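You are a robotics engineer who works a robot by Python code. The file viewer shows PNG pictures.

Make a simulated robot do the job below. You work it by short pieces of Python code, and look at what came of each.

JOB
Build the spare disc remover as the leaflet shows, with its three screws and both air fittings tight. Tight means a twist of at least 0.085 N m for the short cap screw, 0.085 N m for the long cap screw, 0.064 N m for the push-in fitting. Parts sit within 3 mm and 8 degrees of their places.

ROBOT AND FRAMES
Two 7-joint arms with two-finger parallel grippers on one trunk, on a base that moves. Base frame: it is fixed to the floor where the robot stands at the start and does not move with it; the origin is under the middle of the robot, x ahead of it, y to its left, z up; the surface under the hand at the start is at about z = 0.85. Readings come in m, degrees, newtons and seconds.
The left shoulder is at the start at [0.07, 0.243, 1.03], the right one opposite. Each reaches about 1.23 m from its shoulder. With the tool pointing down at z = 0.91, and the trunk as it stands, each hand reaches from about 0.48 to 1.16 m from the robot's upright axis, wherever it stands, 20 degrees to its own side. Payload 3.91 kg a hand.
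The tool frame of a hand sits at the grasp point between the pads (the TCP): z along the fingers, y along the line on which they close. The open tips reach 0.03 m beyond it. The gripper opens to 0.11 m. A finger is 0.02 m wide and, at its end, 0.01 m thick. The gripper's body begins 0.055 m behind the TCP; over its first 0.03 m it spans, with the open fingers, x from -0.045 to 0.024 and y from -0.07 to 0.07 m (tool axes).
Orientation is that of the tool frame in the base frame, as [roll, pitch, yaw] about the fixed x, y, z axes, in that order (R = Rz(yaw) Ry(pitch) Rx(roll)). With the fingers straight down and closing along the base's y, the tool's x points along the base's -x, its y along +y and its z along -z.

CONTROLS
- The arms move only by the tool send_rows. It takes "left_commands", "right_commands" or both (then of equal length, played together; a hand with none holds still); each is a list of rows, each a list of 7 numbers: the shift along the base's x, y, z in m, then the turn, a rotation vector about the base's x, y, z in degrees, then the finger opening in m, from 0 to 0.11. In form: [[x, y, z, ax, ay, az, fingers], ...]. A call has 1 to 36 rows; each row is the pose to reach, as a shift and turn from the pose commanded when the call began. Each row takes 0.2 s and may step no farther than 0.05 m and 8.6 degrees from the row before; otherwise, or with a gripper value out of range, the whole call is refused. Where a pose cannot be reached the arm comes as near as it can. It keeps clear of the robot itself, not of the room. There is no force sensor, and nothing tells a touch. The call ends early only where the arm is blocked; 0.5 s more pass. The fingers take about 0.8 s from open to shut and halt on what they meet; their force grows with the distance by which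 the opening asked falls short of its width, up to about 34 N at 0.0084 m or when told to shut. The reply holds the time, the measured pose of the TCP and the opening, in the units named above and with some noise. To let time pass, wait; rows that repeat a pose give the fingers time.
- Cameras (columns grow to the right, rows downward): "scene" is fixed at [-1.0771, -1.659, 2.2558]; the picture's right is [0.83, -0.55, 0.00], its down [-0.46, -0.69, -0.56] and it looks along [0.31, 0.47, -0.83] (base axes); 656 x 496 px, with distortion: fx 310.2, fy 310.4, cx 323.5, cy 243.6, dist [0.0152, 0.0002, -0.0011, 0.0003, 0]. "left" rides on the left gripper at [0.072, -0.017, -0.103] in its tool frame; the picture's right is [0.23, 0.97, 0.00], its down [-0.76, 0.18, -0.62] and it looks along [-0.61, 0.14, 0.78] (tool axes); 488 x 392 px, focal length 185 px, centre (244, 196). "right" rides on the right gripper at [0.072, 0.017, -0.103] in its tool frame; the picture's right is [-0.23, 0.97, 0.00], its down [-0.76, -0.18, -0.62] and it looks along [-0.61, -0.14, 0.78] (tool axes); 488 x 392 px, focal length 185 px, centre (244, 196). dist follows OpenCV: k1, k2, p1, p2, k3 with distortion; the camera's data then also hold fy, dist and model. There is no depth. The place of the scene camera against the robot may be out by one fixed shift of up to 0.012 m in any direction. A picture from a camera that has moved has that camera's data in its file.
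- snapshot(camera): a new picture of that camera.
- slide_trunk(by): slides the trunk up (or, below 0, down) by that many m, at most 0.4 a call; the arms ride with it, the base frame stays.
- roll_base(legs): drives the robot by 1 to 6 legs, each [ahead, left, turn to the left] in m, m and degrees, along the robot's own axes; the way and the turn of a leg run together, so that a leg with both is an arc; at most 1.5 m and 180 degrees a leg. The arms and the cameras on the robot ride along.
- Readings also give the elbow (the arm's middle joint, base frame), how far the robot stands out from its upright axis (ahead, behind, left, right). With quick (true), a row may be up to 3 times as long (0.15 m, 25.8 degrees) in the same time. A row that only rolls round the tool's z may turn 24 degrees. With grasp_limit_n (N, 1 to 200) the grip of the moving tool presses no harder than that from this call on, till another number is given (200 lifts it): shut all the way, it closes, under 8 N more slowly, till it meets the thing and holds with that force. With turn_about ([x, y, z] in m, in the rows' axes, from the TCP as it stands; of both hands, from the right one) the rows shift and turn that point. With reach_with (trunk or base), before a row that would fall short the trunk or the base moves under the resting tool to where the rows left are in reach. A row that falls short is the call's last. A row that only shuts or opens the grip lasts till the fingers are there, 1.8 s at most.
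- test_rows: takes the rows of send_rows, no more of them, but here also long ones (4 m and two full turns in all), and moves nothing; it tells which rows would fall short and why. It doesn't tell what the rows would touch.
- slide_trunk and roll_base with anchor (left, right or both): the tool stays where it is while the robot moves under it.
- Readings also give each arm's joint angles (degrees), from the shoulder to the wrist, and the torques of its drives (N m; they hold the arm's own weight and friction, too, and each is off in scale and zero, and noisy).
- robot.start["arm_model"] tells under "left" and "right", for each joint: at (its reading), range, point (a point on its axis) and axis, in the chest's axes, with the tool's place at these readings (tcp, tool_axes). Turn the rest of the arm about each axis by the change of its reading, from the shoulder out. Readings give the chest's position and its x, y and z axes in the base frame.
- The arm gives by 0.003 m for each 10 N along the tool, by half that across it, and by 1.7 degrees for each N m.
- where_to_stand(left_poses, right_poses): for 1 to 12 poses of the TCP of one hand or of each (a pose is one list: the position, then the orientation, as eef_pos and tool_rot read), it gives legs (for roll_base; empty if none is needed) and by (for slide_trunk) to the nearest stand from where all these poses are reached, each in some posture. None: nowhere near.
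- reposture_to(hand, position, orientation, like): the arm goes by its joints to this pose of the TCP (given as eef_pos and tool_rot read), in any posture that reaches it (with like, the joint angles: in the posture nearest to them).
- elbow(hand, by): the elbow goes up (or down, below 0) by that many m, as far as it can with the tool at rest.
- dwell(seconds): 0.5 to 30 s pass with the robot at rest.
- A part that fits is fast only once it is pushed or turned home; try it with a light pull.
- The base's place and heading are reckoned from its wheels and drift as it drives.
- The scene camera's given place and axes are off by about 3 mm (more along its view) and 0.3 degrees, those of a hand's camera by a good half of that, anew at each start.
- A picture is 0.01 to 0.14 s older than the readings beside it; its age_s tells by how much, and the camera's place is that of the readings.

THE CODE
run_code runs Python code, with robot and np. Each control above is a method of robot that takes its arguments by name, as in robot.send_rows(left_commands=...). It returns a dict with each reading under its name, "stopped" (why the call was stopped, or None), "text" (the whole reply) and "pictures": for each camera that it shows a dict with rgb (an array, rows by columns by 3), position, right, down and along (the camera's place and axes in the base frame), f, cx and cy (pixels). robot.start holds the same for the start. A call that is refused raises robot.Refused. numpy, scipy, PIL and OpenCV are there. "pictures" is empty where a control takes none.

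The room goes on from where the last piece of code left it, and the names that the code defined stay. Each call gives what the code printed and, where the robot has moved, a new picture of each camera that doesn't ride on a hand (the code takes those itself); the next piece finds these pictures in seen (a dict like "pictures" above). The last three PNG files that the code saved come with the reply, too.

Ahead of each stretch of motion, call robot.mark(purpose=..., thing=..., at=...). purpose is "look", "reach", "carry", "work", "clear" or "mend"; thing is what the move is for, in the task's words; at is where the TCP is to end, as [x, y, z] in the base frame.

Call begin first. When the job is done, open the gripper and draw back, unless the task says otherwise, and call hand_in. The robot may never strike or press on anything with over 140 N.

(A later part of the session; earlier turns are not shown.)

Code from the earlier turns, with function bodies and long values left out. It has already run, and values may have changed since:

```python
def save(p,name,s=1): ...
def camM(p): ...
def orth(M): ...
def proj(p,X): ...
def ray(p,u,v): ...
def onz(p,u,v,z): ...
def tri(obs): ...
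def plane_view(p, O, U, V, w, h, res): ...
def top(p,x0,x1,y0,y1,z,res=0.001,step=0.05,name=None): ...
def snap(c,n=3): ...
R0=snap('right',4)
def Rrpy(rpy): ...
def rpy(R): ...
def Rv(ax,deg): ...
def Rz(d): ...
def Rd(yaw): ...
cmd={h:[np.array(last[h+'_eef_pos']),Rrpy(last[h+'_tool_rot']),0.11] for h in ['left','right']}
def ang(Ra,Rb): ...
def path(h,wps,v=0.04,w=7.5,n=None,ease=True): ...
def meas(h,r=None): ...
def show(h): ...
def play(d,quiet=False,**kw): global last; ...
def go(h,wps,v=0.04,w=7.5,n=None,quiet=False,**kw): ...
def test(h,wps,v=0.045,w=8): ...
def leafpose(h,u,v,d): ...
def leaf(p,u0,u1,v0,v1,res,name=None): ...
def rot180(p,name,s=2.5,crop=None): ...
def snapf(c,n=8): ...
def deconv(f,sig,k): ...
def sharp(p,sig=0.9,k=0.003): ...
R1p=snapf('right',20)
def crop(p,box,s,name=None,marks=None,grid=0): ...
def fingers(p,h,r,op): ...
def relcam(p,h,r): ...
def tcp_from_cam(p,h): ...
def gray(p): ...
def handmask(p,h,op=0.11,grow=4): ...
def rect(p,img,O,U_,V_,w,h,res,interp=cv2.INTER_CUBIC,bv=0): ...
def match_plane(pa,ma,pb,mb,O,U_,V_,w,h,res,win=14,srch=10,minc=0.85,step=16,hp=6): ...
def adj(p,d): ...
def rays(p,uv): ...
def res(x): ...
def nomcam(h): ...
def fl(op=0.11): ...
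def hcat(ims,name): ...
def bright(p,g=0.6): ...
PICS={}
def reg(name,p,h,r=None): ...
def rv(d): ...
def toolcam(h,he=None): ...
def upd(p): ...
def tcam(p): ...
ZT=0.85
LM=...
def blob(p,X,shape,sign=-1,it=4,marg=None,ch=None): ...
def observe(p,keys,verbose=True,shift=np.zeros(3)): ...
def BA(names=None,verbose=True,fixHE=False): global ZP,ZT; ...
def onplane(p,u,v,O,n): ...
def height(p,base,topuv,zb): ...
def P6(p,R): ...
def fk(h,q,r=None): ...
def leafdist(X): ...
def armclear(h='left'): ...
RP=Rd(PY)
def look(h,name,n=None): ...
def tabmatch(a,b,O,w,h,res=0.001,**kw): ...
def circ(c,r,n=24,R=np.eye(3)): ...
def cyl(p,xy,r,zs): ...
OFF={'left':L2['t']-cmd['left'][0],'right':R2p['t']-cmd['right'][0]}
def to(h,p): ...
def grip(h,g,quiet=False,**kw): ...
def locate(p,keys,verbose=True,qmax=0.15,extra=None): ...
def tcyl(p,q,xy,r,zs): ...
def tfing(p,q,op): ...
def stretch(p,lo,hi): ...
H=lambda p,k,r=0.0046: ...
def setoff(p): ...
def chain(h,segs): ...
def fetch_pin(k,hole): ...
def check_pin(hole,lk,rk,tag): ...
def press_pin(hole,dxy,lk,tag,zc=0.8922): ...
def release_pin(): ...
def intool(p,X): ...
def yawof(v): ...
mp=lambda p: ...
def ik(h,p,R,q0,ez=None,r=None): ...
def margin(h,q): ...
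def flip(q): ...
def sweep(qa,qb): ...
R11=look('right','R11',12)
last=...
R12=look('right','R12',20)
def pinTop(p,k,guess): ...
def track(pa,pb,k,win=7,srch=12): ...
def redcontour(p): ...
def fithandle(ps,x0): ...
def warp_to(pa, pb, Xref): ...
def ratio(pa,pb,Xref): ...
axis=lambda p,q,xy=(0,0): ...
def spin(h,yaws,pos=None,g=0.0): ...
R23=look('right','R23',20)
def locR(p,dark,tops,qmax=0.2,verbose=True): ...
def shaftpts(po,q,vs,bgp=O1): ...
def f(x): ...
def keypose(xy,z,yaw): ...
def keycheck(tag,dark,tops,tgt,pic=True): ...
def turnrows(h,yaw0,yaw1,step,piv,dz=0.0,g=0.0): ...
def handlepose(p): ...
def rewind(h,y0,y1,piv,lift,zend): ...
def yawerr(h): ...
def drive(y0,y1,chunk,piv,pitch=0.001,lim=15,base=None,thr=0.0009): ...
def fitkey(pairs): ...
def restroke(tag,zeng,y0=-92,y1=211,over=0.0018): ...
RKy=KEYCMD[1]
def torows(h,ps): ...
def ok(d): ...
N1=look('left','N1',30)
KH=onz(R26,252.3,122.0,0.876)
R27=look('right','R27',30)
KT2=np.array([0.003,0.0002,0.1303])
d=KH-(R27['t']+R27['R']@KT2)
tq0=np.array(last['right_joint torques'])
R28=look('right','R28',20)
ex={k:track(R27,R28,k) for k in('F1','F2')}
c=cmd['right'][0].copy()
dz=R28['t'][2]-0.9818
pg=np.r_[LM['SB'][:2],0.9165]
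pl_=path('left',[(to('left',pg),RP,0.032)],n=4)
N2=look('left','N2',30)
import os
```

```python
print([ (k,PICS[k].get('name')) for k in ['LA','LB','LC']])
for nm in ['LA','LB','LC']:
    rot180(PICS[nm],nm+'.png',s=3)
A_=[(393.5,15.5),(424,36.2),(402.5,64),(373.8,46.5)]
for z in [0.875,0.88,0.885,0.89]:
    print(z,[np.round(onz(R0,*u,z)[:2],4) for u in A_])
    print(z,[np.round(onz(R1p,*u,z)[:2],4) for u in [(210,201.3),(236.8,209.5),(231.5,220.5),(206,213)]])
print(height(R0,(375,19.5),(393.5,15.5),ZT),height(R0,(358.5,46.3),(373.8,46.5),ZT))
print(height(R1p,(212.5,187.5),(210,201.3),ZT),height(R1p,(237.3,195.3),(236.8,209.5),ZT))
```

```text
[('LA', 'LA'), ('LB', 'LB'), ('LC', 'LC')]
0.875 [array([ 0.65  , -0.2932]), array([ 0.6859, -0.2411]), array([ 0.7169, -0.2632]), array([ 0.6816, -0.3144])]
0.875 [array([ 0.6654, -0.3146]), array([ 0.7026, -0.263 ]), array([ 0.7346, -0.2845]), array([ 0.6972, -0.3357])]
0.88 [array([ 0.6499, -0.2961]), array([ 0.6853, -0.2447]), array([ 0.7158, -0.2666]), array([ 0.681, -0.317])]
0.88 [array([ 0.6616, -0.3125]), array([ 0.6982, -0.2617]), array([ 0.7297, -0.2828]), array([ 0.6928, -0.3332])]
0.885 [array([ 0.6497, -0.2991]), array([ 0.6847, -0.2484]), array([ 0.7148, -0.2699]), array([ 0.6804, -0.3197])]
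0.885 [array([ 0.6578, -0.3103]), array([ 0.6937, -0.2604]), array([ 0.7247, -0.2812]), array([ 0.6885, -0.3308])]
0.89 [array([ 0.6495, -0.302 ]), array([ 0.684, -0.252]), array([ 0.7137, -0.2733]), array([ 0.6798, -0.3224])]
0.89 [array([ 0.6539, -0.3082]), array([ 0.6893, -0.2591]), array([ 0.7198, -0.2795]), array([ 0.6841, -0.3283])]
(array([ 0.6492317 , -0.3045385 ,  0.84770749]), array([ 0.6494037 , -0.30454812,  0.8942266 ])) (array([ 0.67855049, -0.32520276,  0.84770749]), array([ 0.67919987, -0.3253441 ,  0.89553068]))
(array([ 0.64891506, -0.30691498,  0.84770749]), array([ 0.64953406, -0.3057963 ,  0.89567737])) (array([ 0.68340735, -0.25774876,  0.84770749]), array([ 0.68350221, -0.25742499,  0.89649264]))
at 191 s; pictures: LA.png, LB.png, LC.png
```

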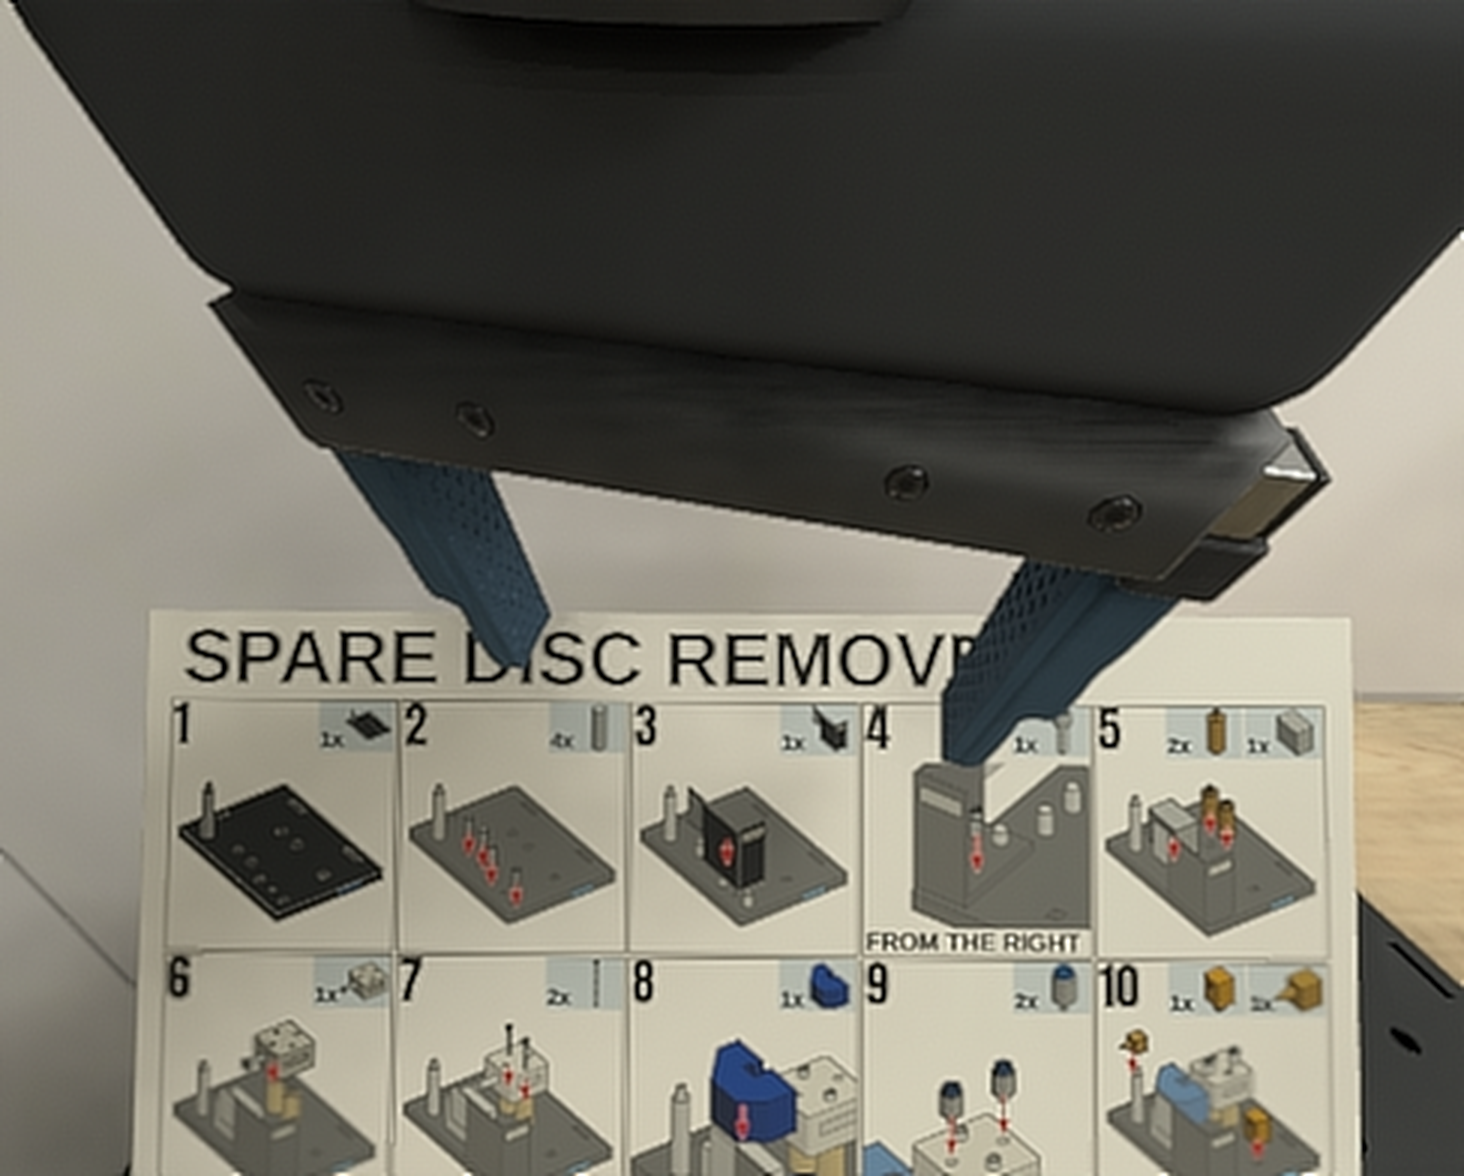

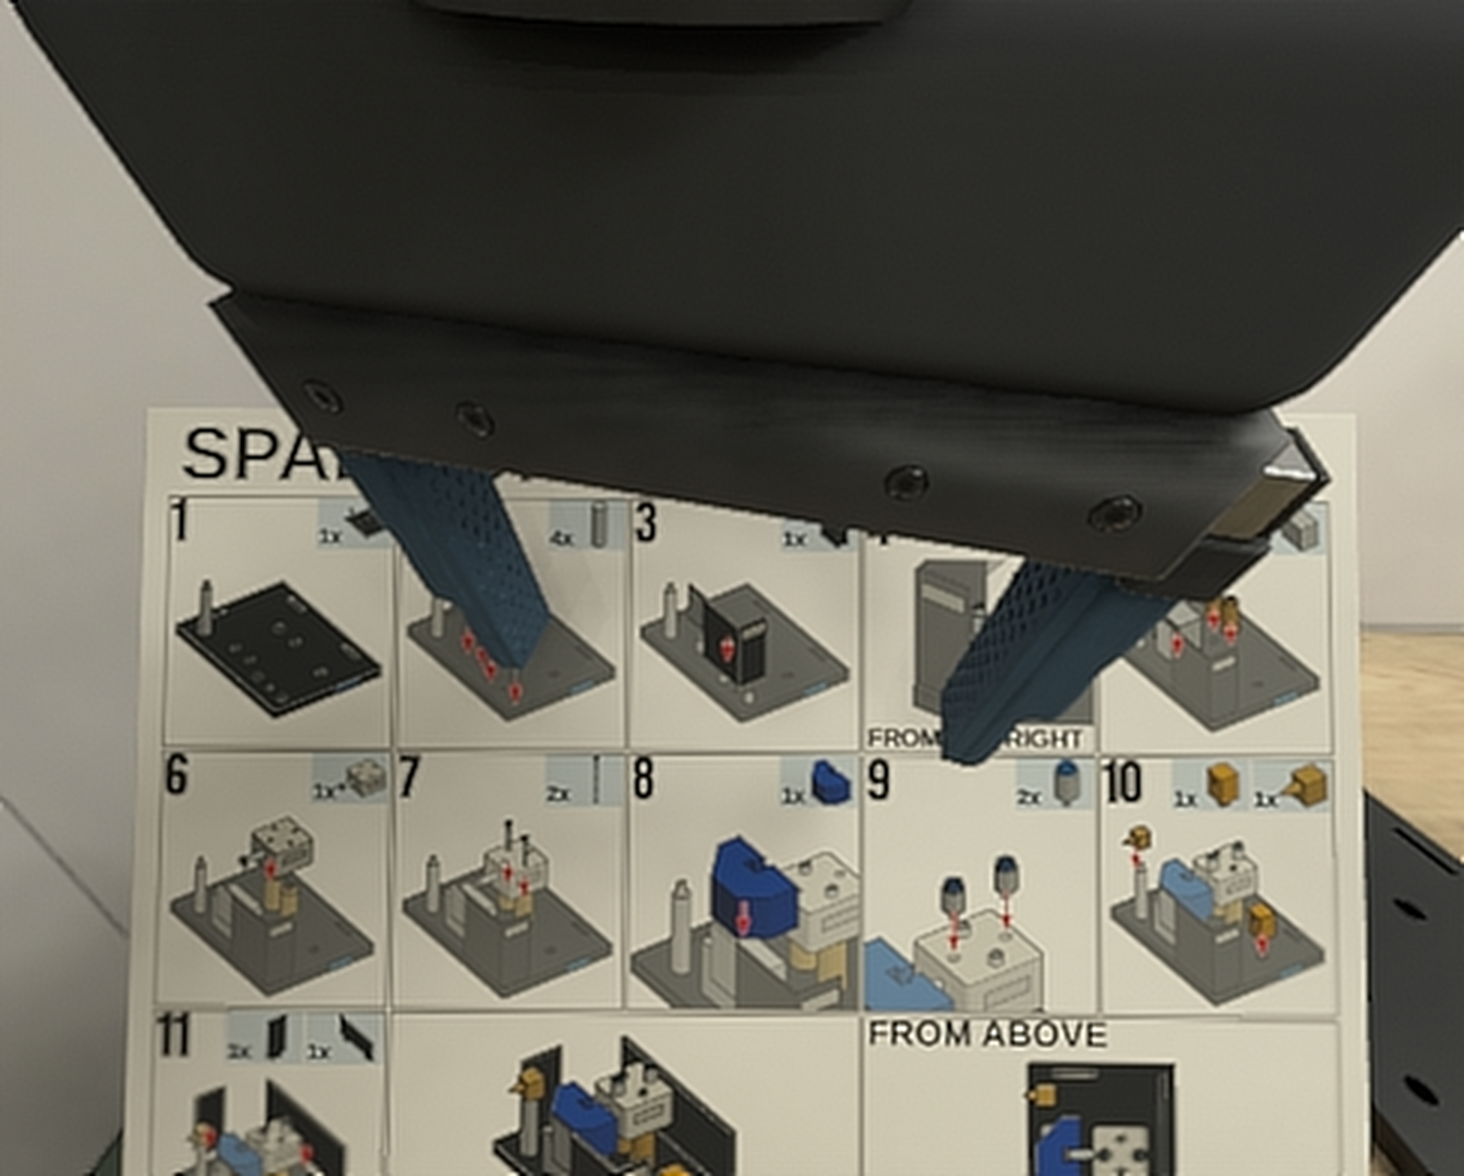

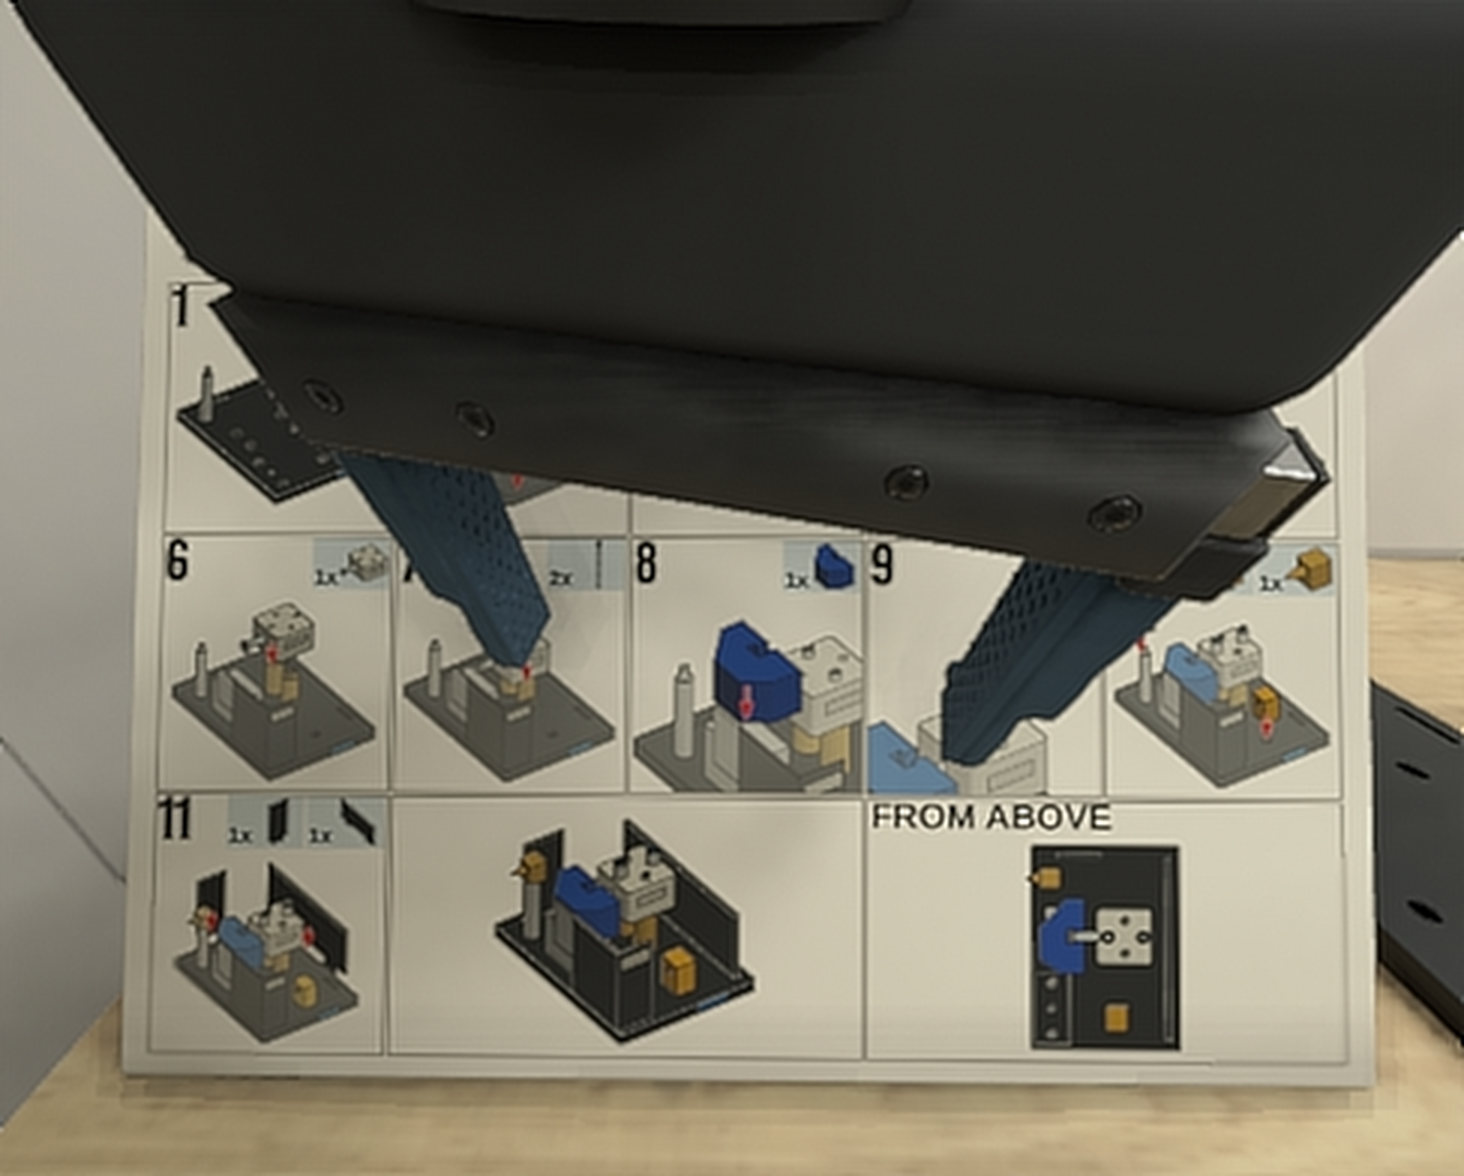

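```python
GB=np.array([0.6815,-0.2913,0.8955]); GBY=54.8
def tp(p,x0,x1,y0,y1,z,res=0.0005): return top(p,x0,x1,y0,y1,z,res,0.05)
hcat([crop(R0,(180,0,450,130),4,grid=10),crop(R11,(0,60,220,260),4,grid=10)],'a.png')
hcat([crop(R12,(0,0,488,300),3,grid=20)],'b.png')
for n in ['R0','R11','R12','R1']: print(n,np.round(PICS[n]['position'],3),np.round(PICS[n]['along'],2))
```

```text
R0 [ 0.638 -0.517  1.253] [ 0.6  -0.14 -0.78]
R11 [ 0.493 -0.448  1.216] [ 0.23  0.58 -0.78]
R12 [ 0.403 -0.552  1.203] [ 0.23  0.58 -0.78]
R1 [ 0.426 -0.182  1.187] [ 0.6  -0.14 -0.78]
at 191 s; pictures: a.png, b.png
```

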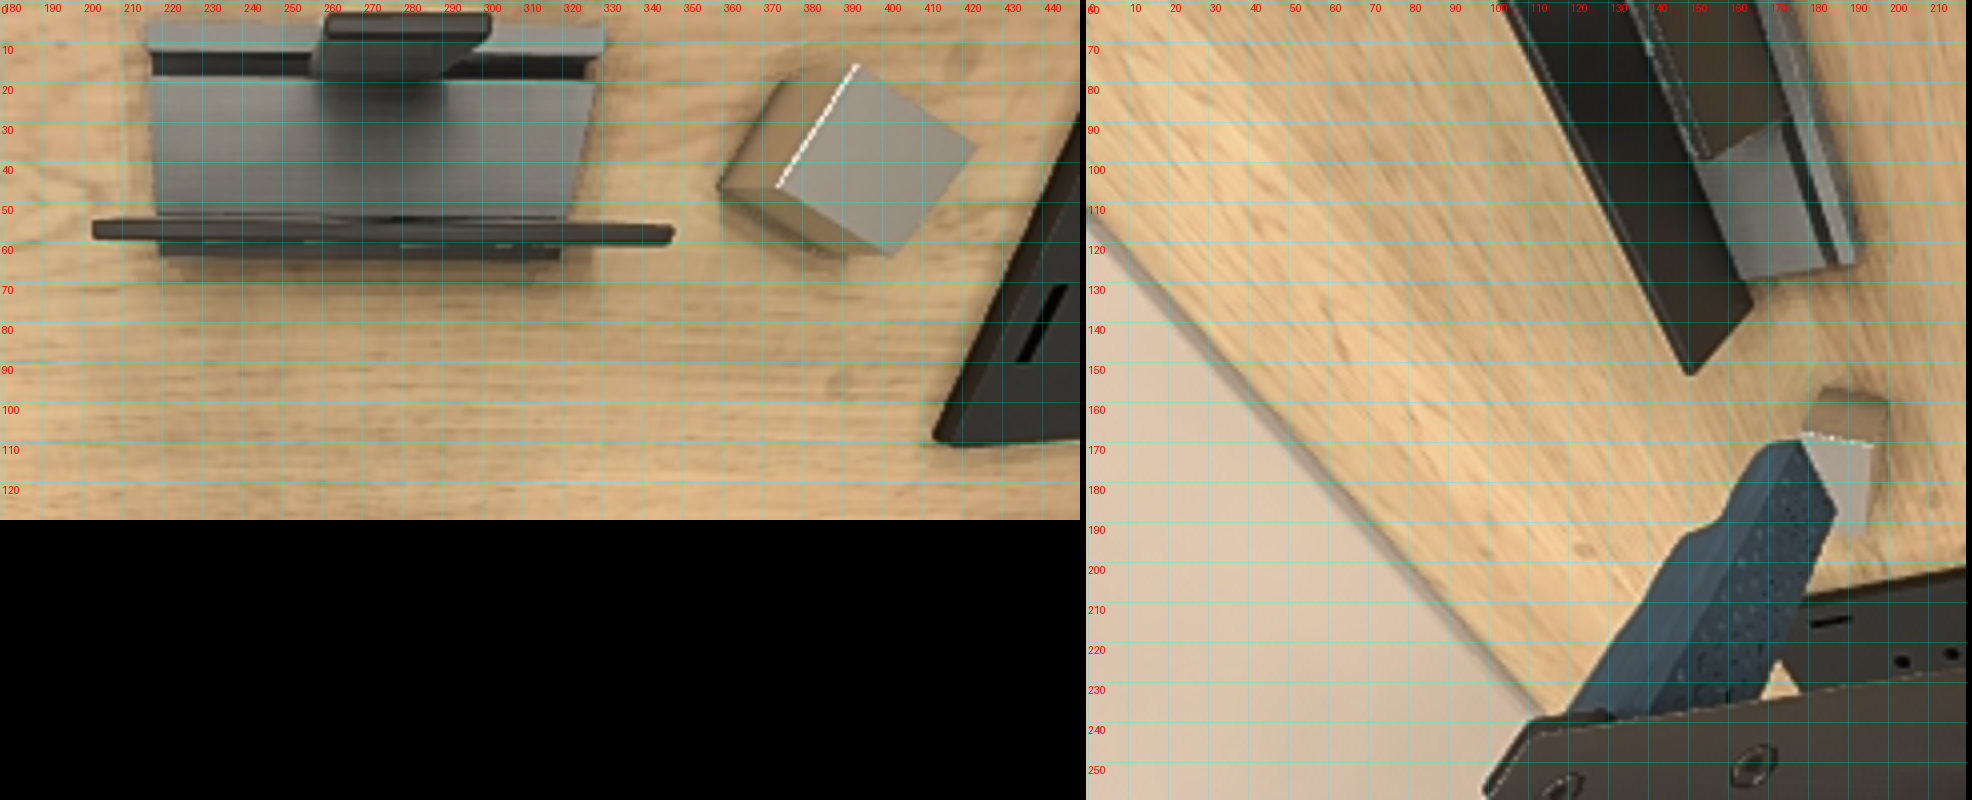

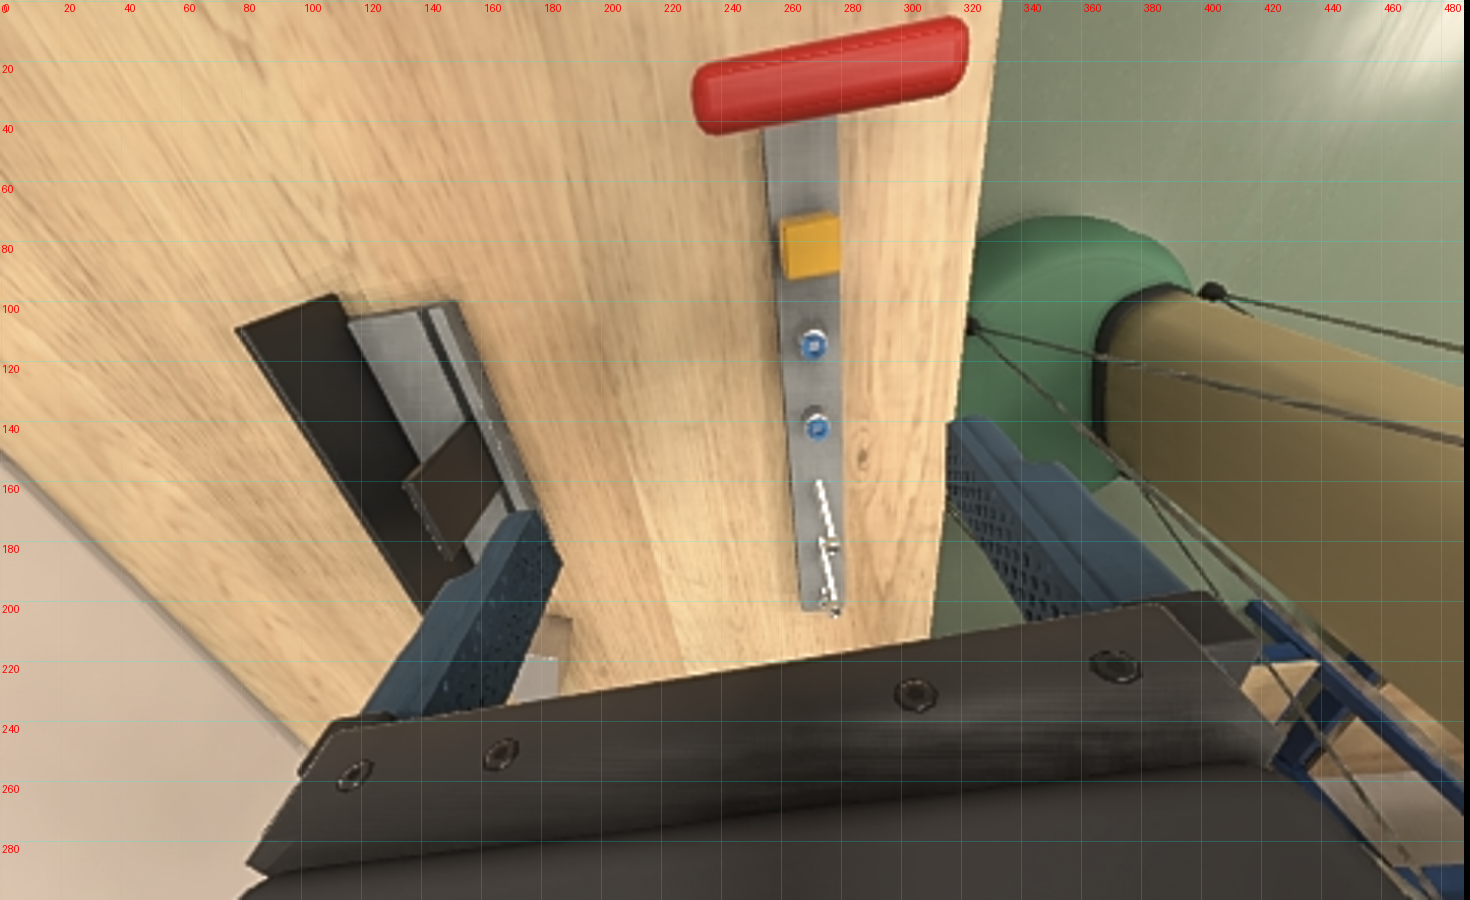

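```python
print('long left top',tri([(R0,347.5,58),(R11,150,153)]))
print('long right top',tri([(R0,202.5,56.5),(R12,78,109.5)]))
print('long left bottom',height(R11,(166,135.5),(150,153),0.866))
print('narrow left top',tri([(R0,302,6),(R11,153,99),(R12,149,185.5)]))
print('narrow right top',tri([(R0,260.5,6),(R12,134,162)]))
print('block',tri([(R0,373.8,46.5),(R11,177.7,167.3)]),tri([(R0,393.5,15.5),(R11,196.3,171),(R1p,210,201.3)]),tri([(R0,424,36.2),(R11,194.5,193.5),(R1p,236.8,209.5)]))
```

```text
long left top (array([ 0.67894366, -0.38161767,  0.94146853]), [array([0.4, 0.1]), array([-0.1, -0.3])])
long right top (array([ 0.6325391 , -0.57272724,  0.94000378]), [array([ 0.1, -0.1]), array([-0.2, -0.1])])
long left bottom (array([ 0.6781628 , -0.38080082,  0.866     ]), array([ 0.67838223, -0.38141471,  0.94274412]))
narrow left top (array([ 0.61577833, -0.44328945,  0.95489865]), [array([0.3, 0.5]), array([ 1. , -0.6]), array([-0.7,  0.2])])
narrow right top (array([ 0.60463659, -0.48867098,  0.95737548]), [array([ 0.9, -0.6]), array([-0.6, -0.6])])
block (array([ 0.67913829, -0.32574983,  0.89691315]), [array([0.2, 0. ]), array([-0. , -0.2])]) (array([ 0.64934082, -0.30530022,  0.89659703]), [array([ 0.5, -0.1]), array([ 0. , -0.5]), array([0.1, 0.2])]) (array([ 0.68287962, -0.25707934,  0.89720188]), [array([ 0.2, -0.2]), array([-0.1, -0.1]), array([ 0.1, -0. ])])
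at 191 s; pictures: none, as the robot has not moved
```

```python
GB=np.array([0.681,-0.2914,0.8968]); GBY=55.1
OFF['left']=np.array([-0.0005,0.0003,0.0033]); OFF['right']=np.array([0.0005,0.0005,0.0005])
c=cmd['left'][0]
pl=chain('left',[([(c+[0,0,0.02],)],dict(v=0.011,ease=False)),
   ([(c+[0.004,-0.004,0.048],),([0.565,-0.055,0.96],),([0.61,-0.112,0.96],),(np.r_[to('left',LM['S1'])[:2]+[-0.02,0.003],0.955],),(to('left',np.r_[LM['S1'][:2],0.944]),)],dict(v=0.03))])
c=cmd['right'][0]
pr=chain('right',[([(c+[0,0,0.042],)],dict(v=0.022,ease=False)),
   ([([0.45,-0.50,1.035],Rd(160),0.05),([0.64,-0.33,1.01],Rd(148),0.085),(to('right',[GB[0],GB[1],0.96]),Rd(GBY+90),0.085)],dict(v=0.04))])
print(len(pl),len(pr))
d=ok({'left':pl,'right':pr})
robot.mark(purpose='carry',thing='brass standoff',at=[*map(float,LM['S1'][:2]),0.944])
play(d)
N3=look('left','N3'); R29=look('right','R29')
locate(N3,'S1 S2 Q W1 W2 W3 H4'.split()); print(setoff(N3))
hcat([crop(N3,(0,0,488,300),2),crop(R29,(0,0,488,300),2)],'a.png')
```

```text
15 14
left pos [ 0.7377 -0.13    0.9435] err mm [-0.4  0.4  2.8] rot err [ 0.1 -0.3  0.1] open 0.0212 q [87.7, 11.1, -113.9, 89.6, -93.2, 65.4, -108.6] t 194.9
right pos [ 0.6808 -0.2929  0.9588] err mm [ 0.3 -1.  -0.7] rot err [ 0.1 -0.2  0.1] open 0.0852 q [66.8, 57.2, -87.2, 112.1, 71.3, -79.1, -88.7] t 194.9
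 skip S1 0.32
 skip W3 1.44
 skip H4 2.57
N3 d [-0.33 -0.06  0.43 -0.01 -0.    0.03] t [ 737.4 -130.   944.3] {'S2': 0.05, 'W1': 0.06}
[-0.7  0.4  3.6]
at 195 s; pictures: scene, a.png
```

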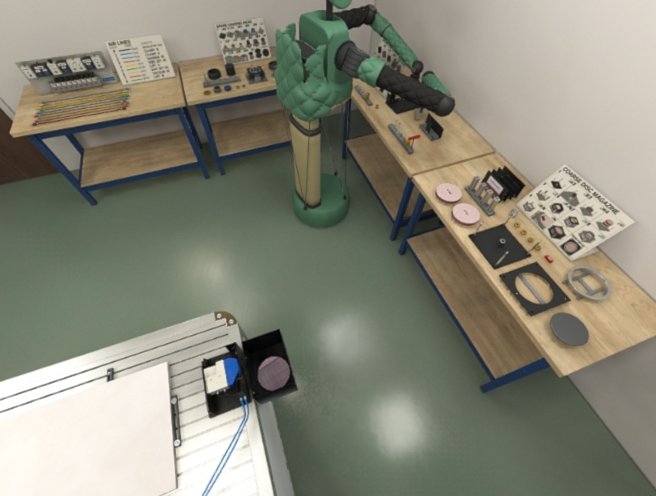

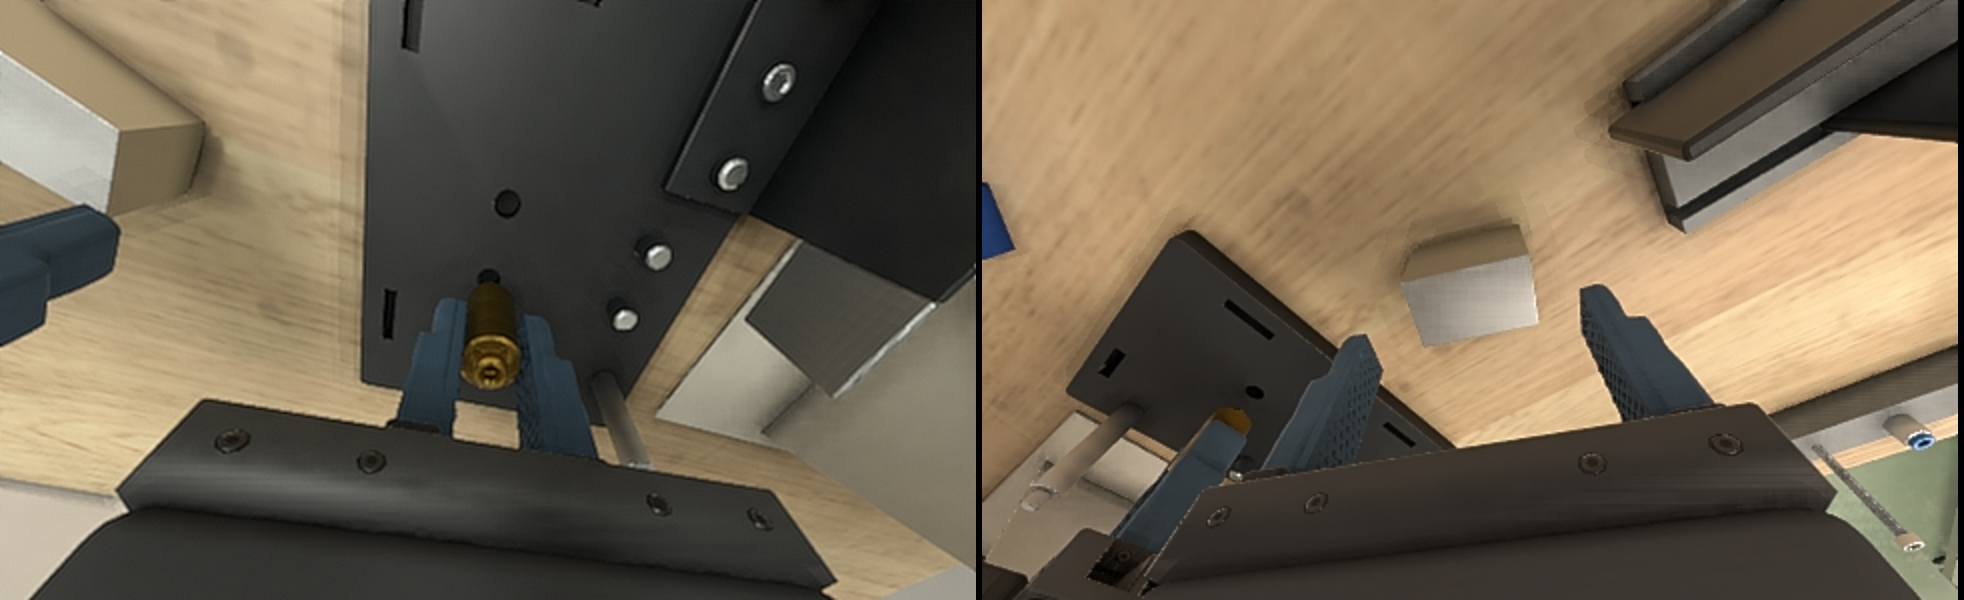

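```python
locR(N3,'S2 W1','T1 T2 T3'.split()); print(setoff(N3))
locate(R29,'S1 S2 W1 W2 W3'.split(),qmax=0.25); print(setoff(R29))
def so_marks(p,q,xy=(0,0),zt=0.0065,zb=0.053):
    return tcyl(p,q,xy,0.011,[zt,zb])+tcyl(p,q,xy,0.0055,[0.001,zb+0.012])
m=so_marks(N3,N3)+[proj(N3,circ(LM['S1'],0.0057))]+[proj(N3,LM[k]) for k in ['T1','T2','T3','S2']]
m2=so_marks(R29,N3)+[proj(R29,circ(LM['S1'],0.0057))]
hcat([crop(bright(N3),(215,120,275,205),10,marks=m),crop(bright(N3),(215,120,275,205),10),crop(bright(R29),(100,180,160,240),10,marks=m2)],'a.png')
print(intool(N3,LM['S1']))
```

```text
N3 d [-0.31 -0.08  0.37 -0.01  0.02  0.02] t [ 737.4 -130.   944.2] {'S2': 0.03, 'W1': 0.11, 'T1': 0.54, 'T2': 0.42, 'T3': 0.84}
[-0.7  0.4  3.5]
 skip S2 5.98
R29 d [ 0.76 -0.07  1.05  0.04 -0.06 -0.11] t [ 681.9 -293.7  958.6] {'S1': 0.17, 'W1': 0.08, 'W2': 0.06, 'W3': 0.17}
[ 1.4 -1.8 -0.9]
[ 0.00018289 -0.00027782  0.08086785]
at 195 s; pictures: a.png
```

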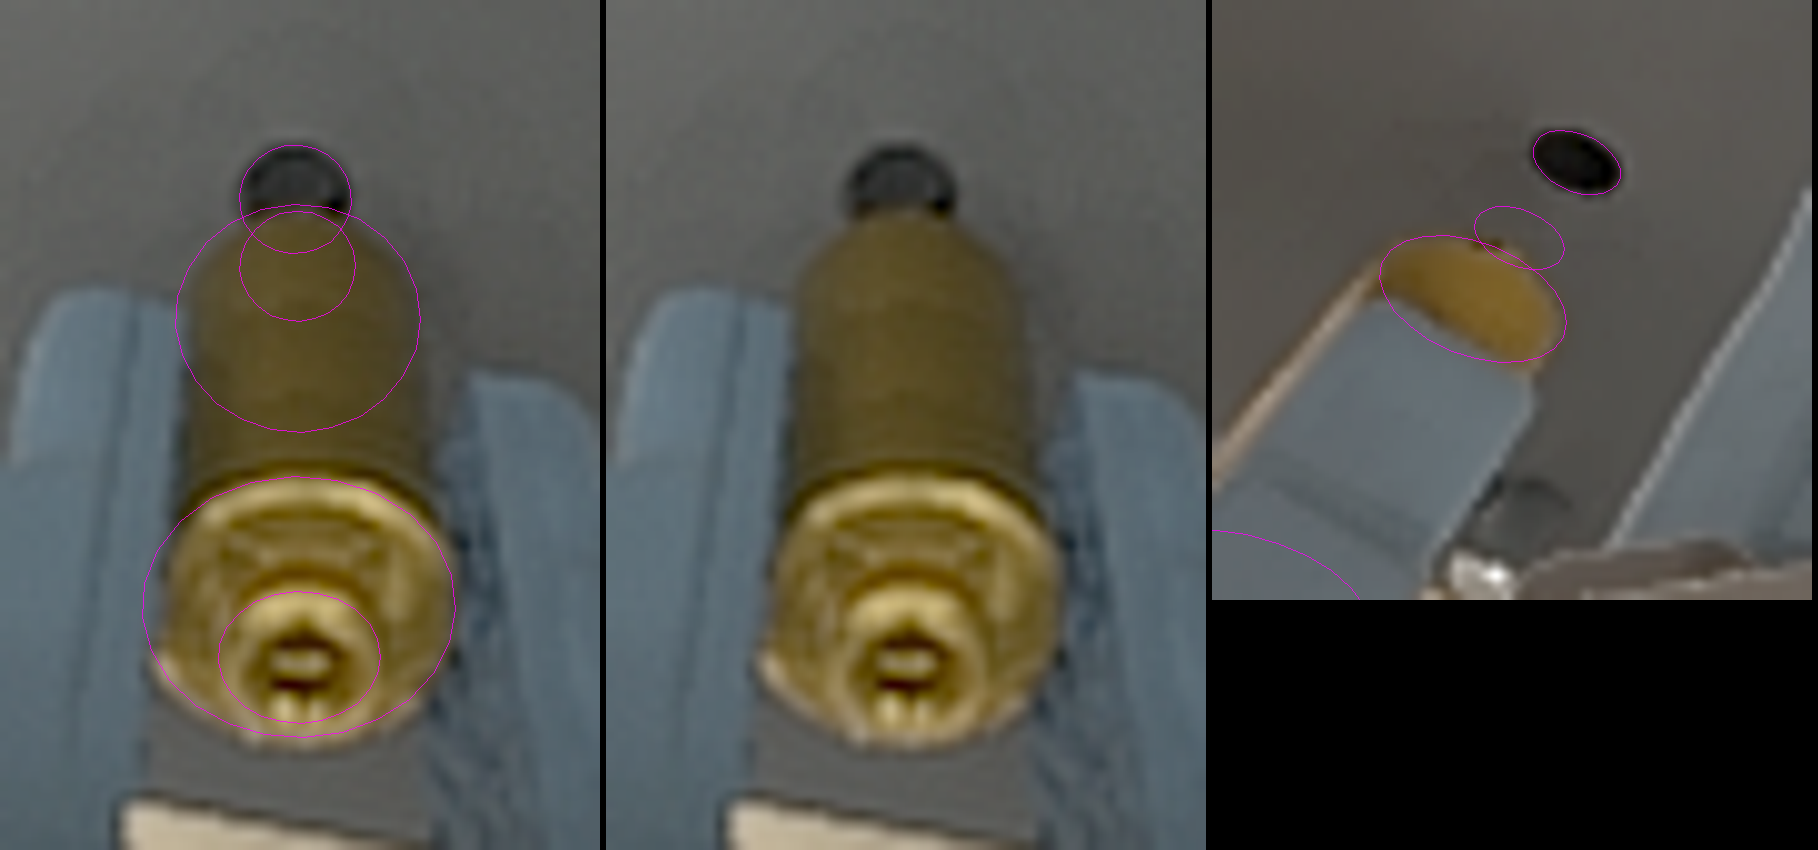

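```python
def goal(h,X,xy,R,z):  # TCP command that puts tool point xy over X at TCP height z
    o=R@np.array([xy[0],xy[1],0.]); return to(h,[X[0]-o[0],X[1]-o[1],z])
so=(0.0,0.0005)
robot.mark(purpose='carry',thing='brass standoff',at=[*map(float,LM['S1'][:2]),0.917])
g0=goal('left',LM['S1'],so,RP,0.929)
play({'left':chain('left',[([(g0,)],dict(v=0.008,ease=False)),([(g0-[0,0,0.010],)],dict(v=0.003,ease=False))])})
N4=look('left','N4'); R30=look('right','R30')
locR(N4,'S2 W1','T1 T2 T3'.split()); print(np.round((N4['t']-cmd['left'][0]-OFF['left'])*1000,1), last['left_joint torques'])
hcat([crop(bright(N4),(215,120,275,205),10,marks=so_marks(N4,N4,so)+[proj(N4,circ(LM['S1'],0.0057))]),crop(bright(R30),(100,180,160,240),10,marks=[proj(R29,circ(LM['S1'],0.0057))])],'a.png')
```

```text
left pos [ 0.7401 -0.1323  0.9223] err mm [ 1.9 -1.3  6.8] rot err [ 0.1 -0.4  0.1] open 0.0212 q [87.0, 10.2, -115.2, 88.2, -93.4, 64.0, -108.8] t 196.3
N4 d [-1.28 -0.01  0.13 -0.02  0.03  0.02] t [ 738.8 -131.9  922.5] {'S2': 0.05, 'W1': 0.11, 'T1': 0.9, 'T2': 0.56, 'T3': 1.08}
[ 1.3 -1.3  3.5] [70.75, 1.76, 16.59, 0.13, 0.42, -0.32, 0.16]
at 196 s; pictures: scene, a.png
```

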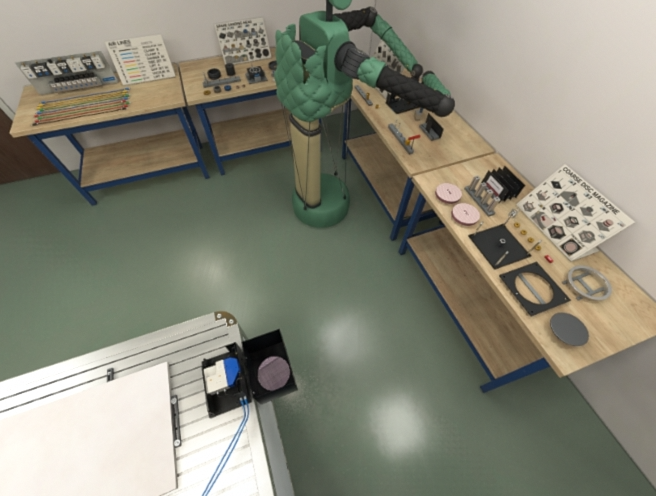

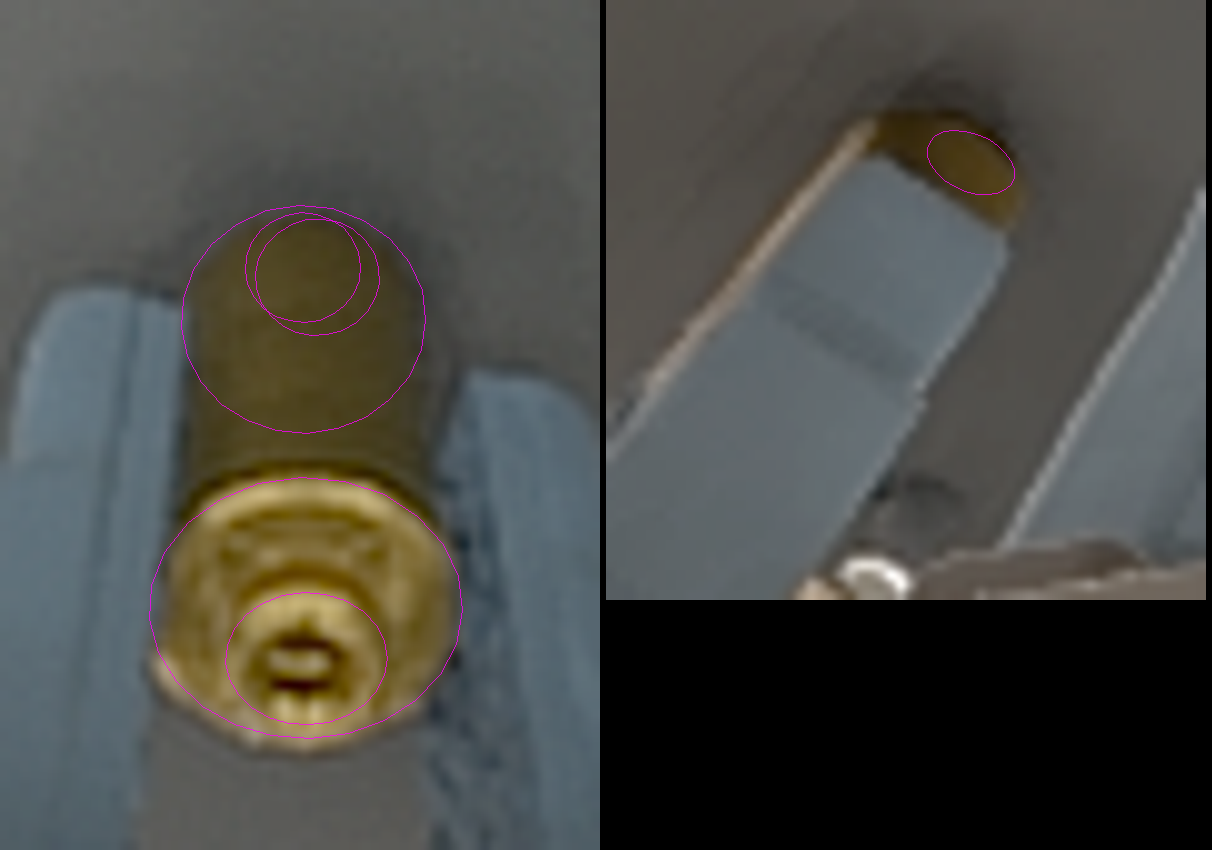

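```python
c=cmd['left'][0]
play({'left':[(c+[-0.0006,0.0006,0.0025],RP,0),(c+[-0.0013,0.0013,0.0025],RP,0),(c+[-0.0013,0.0013,0.001],RP,0),(c+[-0.0013,0.0013,-0.0005],RP,0)]})
N5=look('left','N5'); R31=look('right','R31')
locR(N5,'S2 W1','T1 T2 T3'.split()); print(np.round((N5['t']-cmd['left'][0]-OFF['left'])*1000,1), last['left_joint torques'])
hcat([crop(bright(N5),(215,120,275,205),10,marks=so_marks(N5,N5,so)+[proj(N5,circ(LM['S1'],0.0057))]),crop(bright(R31),(100,180,160,240),10,marks=[proj(R29,circ(LM['S1'],0.0057)),proj(R29,circ(LM['S1'],0.011))])],'a.png')
```

```text
left pos [ 0.7369 -0.1289  0.9185] err mm [0.  0.8 3.5] rot err [ 0.2 -0.2  0.1] open 0.0212 q [86.8, 10.3, -115.3, 88.3, -93.5, 63.9, -108.8] t 197.5
N5 d [-0.17 -0.97  0.51 -0.04  0.02  0.02] t [ 737.1 -130.8  918.3] {'S2': 0.05, 'W1': 0.15, 'T1': 0.9, 'T2': 0.59, 'T3': 0.89}
[ 0.9 -1.5 -0.2] [78.4, 1.76, 20.52, -1.56, -0.01, -0.41, 0.2]
at 198 s; pictures: scene, a.png
```

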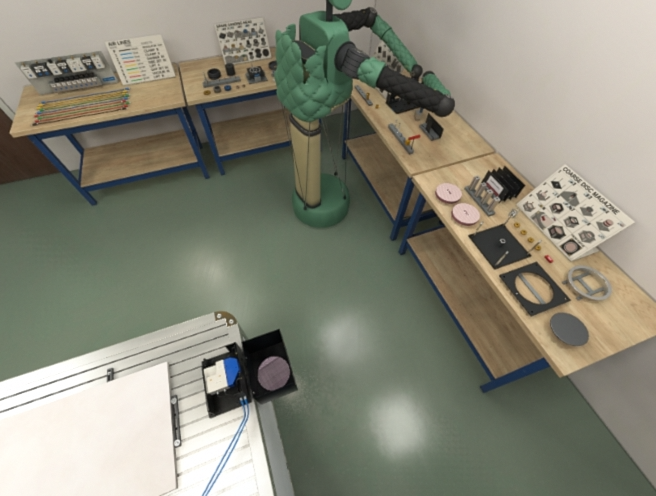

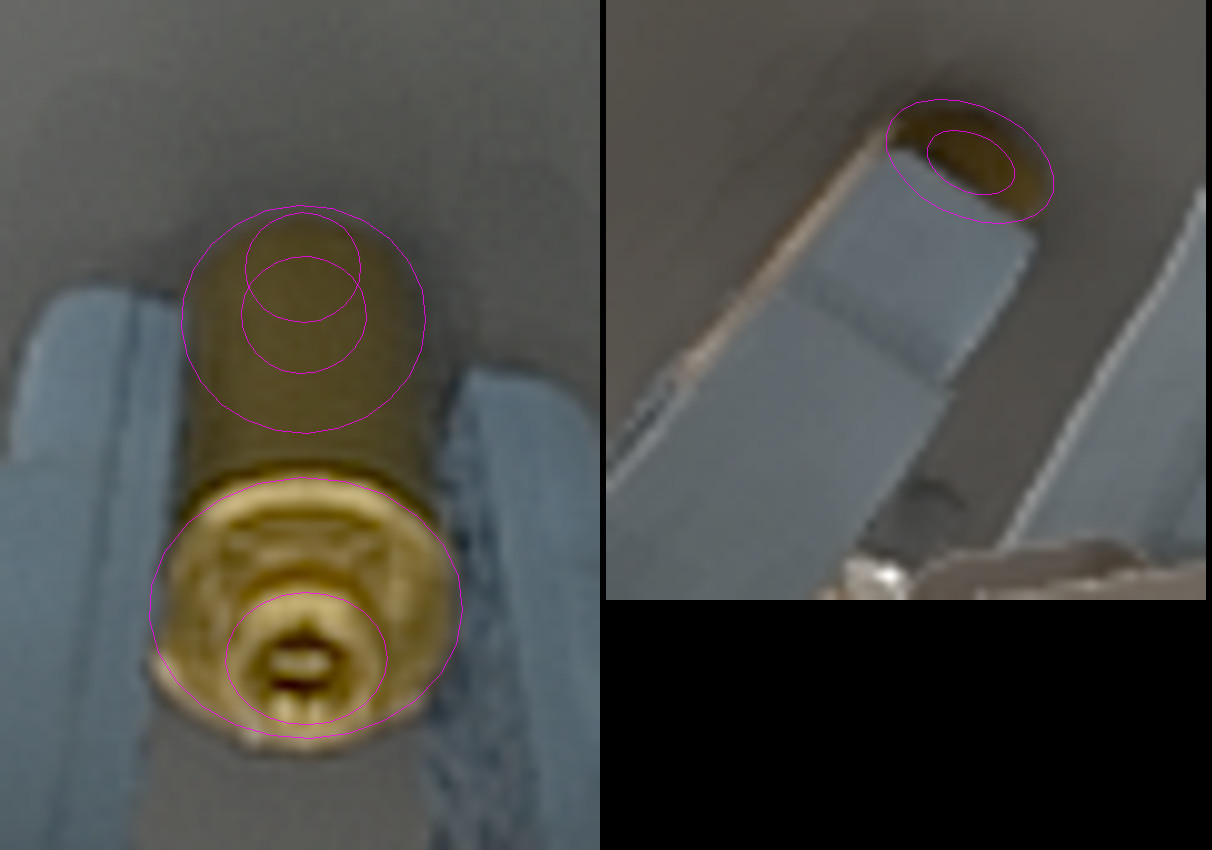

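```python
c=cmd['left'][0]
robot.mark(purpose='work',thing='brass standoff',at=[*map(float,LM['S1'][:2]),0.914])
play({'left':[(c+[0.0004,-0.0006,-0.0025],RP,0),(c+[0.0005,-0.0008,-0.005],RP,0),(c+[0.0005,-0.0008,-0.0075],RP,0)]})
N6=look('left','N6'); R32=look('right','R32')
locR(N6,'S2 W1','T1 T2 T3'.split()); print(np.round((N6['t']-cmd['left'][0]-OFF['left'])*1000,1), last['left_joint torques'])
hcat([crop(bright(N6),(215,120,275,205),10,marks=so_marks(N6,N6,so)+[proj(N6,circ(LM['S1'],0.0057))]),crop(bright(R32),(100,180,160,240),10,marks=[proj(R29,circ(LM['S1'],0.0057)),proj(R29,circ(LM['S1'],0.011))])],'a.png')
```

```text
left pos [ 0.7381 -0.131   0.9157] err mm [ 0.7 -0.5  8.2] rot err [ 0.3 -0.   0.3] open 0.0212 q [86.5, 10.0, -115.3, 87.7, -93.4, 64.1, -109.1] t 198.4
N6 d [-0.44 -0.63  0.21 -0.02  0.04 -0.06] t [ 737.4 -131.   916.3] {'S2': 0.06, 'W1': 0.07, 'T1': 0.57, 'T2': 0.72, 'T3': 1.26}
[ 0.7 -0.9  5.3] [66.93, -0.93, 16.4, -3.36, -0.33, -1.91, 0.29]
at 198 s; pictures: scene, a.png
```

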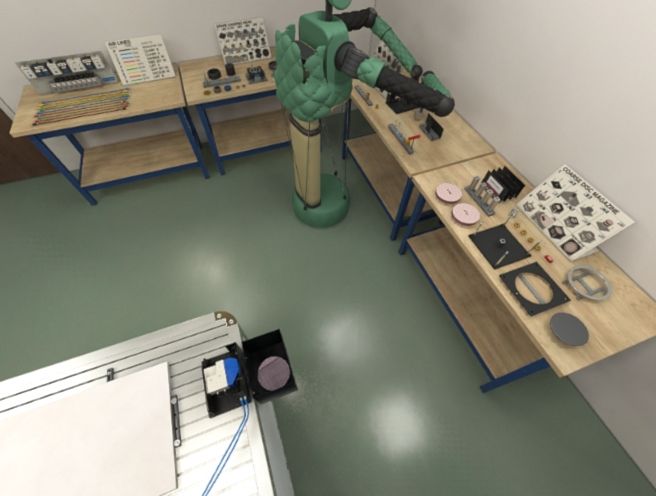

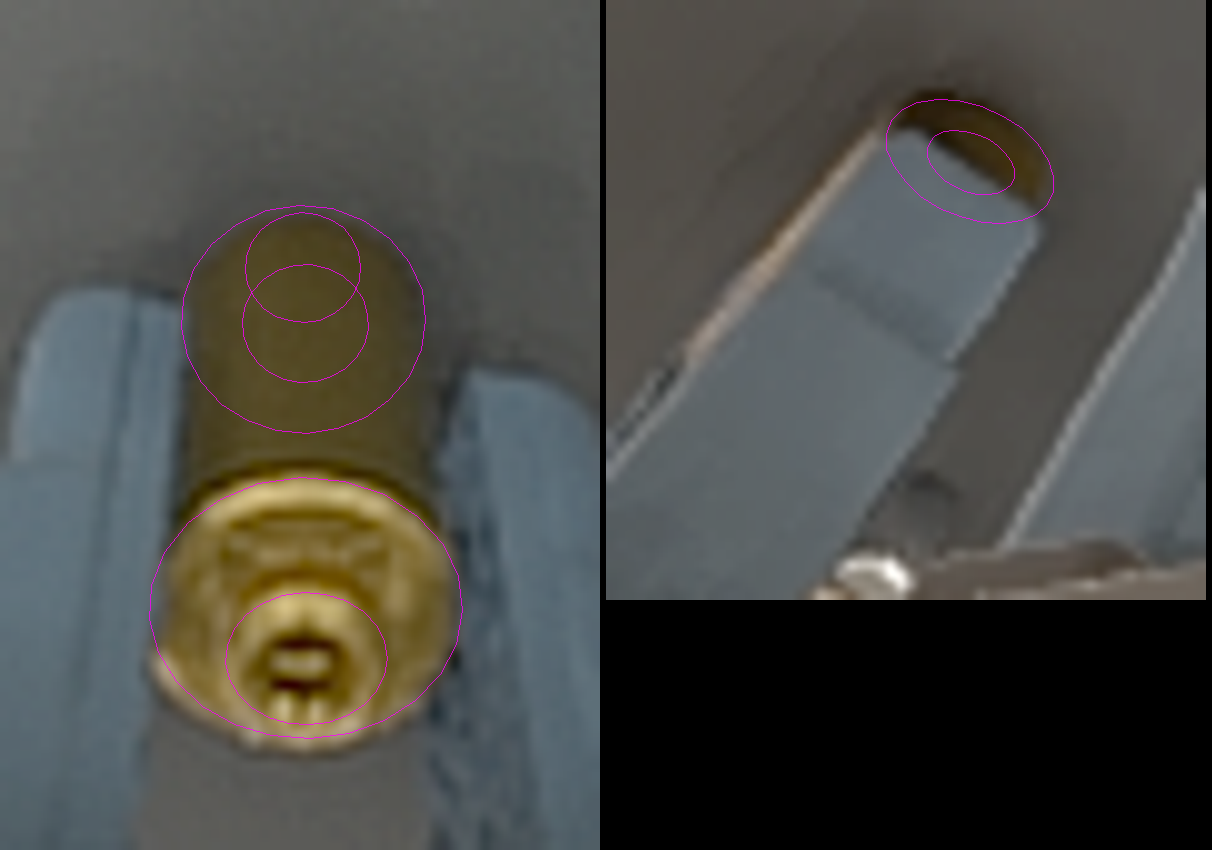

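```python
c=cmd['left'][0]
play({'left':[(c+[0,0,-0.0028],RP,0)]})
N7=look('left','N7'); R33=look('right','R33')
locR(N7,'S2 W1','T1 T2 T3'.split()); print(np.round((N7['t']-cmd['left'][0]-OFF['left'])*1000,1), last['left_joint torques'])
hcat([crop(bright(N7),(215,120,275,205),10,marks=so_marks(N7,N7,so)+[proj(N7,circ(LM['S1'],0.0057))]),crop(bright(R33),(100,180,160,240),10,marks=[proj(R29,circ(LM['S1'],0.0057)),proj(R29,circ(LM['S1'],0.011))])],'a.png')
```

```text
left pos [ 0.7381 -0.1311  0.9157] err mm [ 0.7 -0.6 11. ] rot err [ 0.3 -0.1  0.3] open 0.0212 q [86.5, 10.0, -115.3, 87.7, -93.5, 64.0, -109.0] t 198.8
N7 d [-0.44 -0.62  0.27 -0.02  0.04 -0.04] t [ 737.4 -131.1  916.4] {'S2': 0.04, 'W1': 0.07, 'T1': 0.66, 'T2': 0.61, 'T3': 1.17}
[ 0.7 -1.   8.2] [61.53, -0.39, 14.08, -3.13, -0.26, -1.96, 0.21]
at 199 s; pictures: scene, a.png
```

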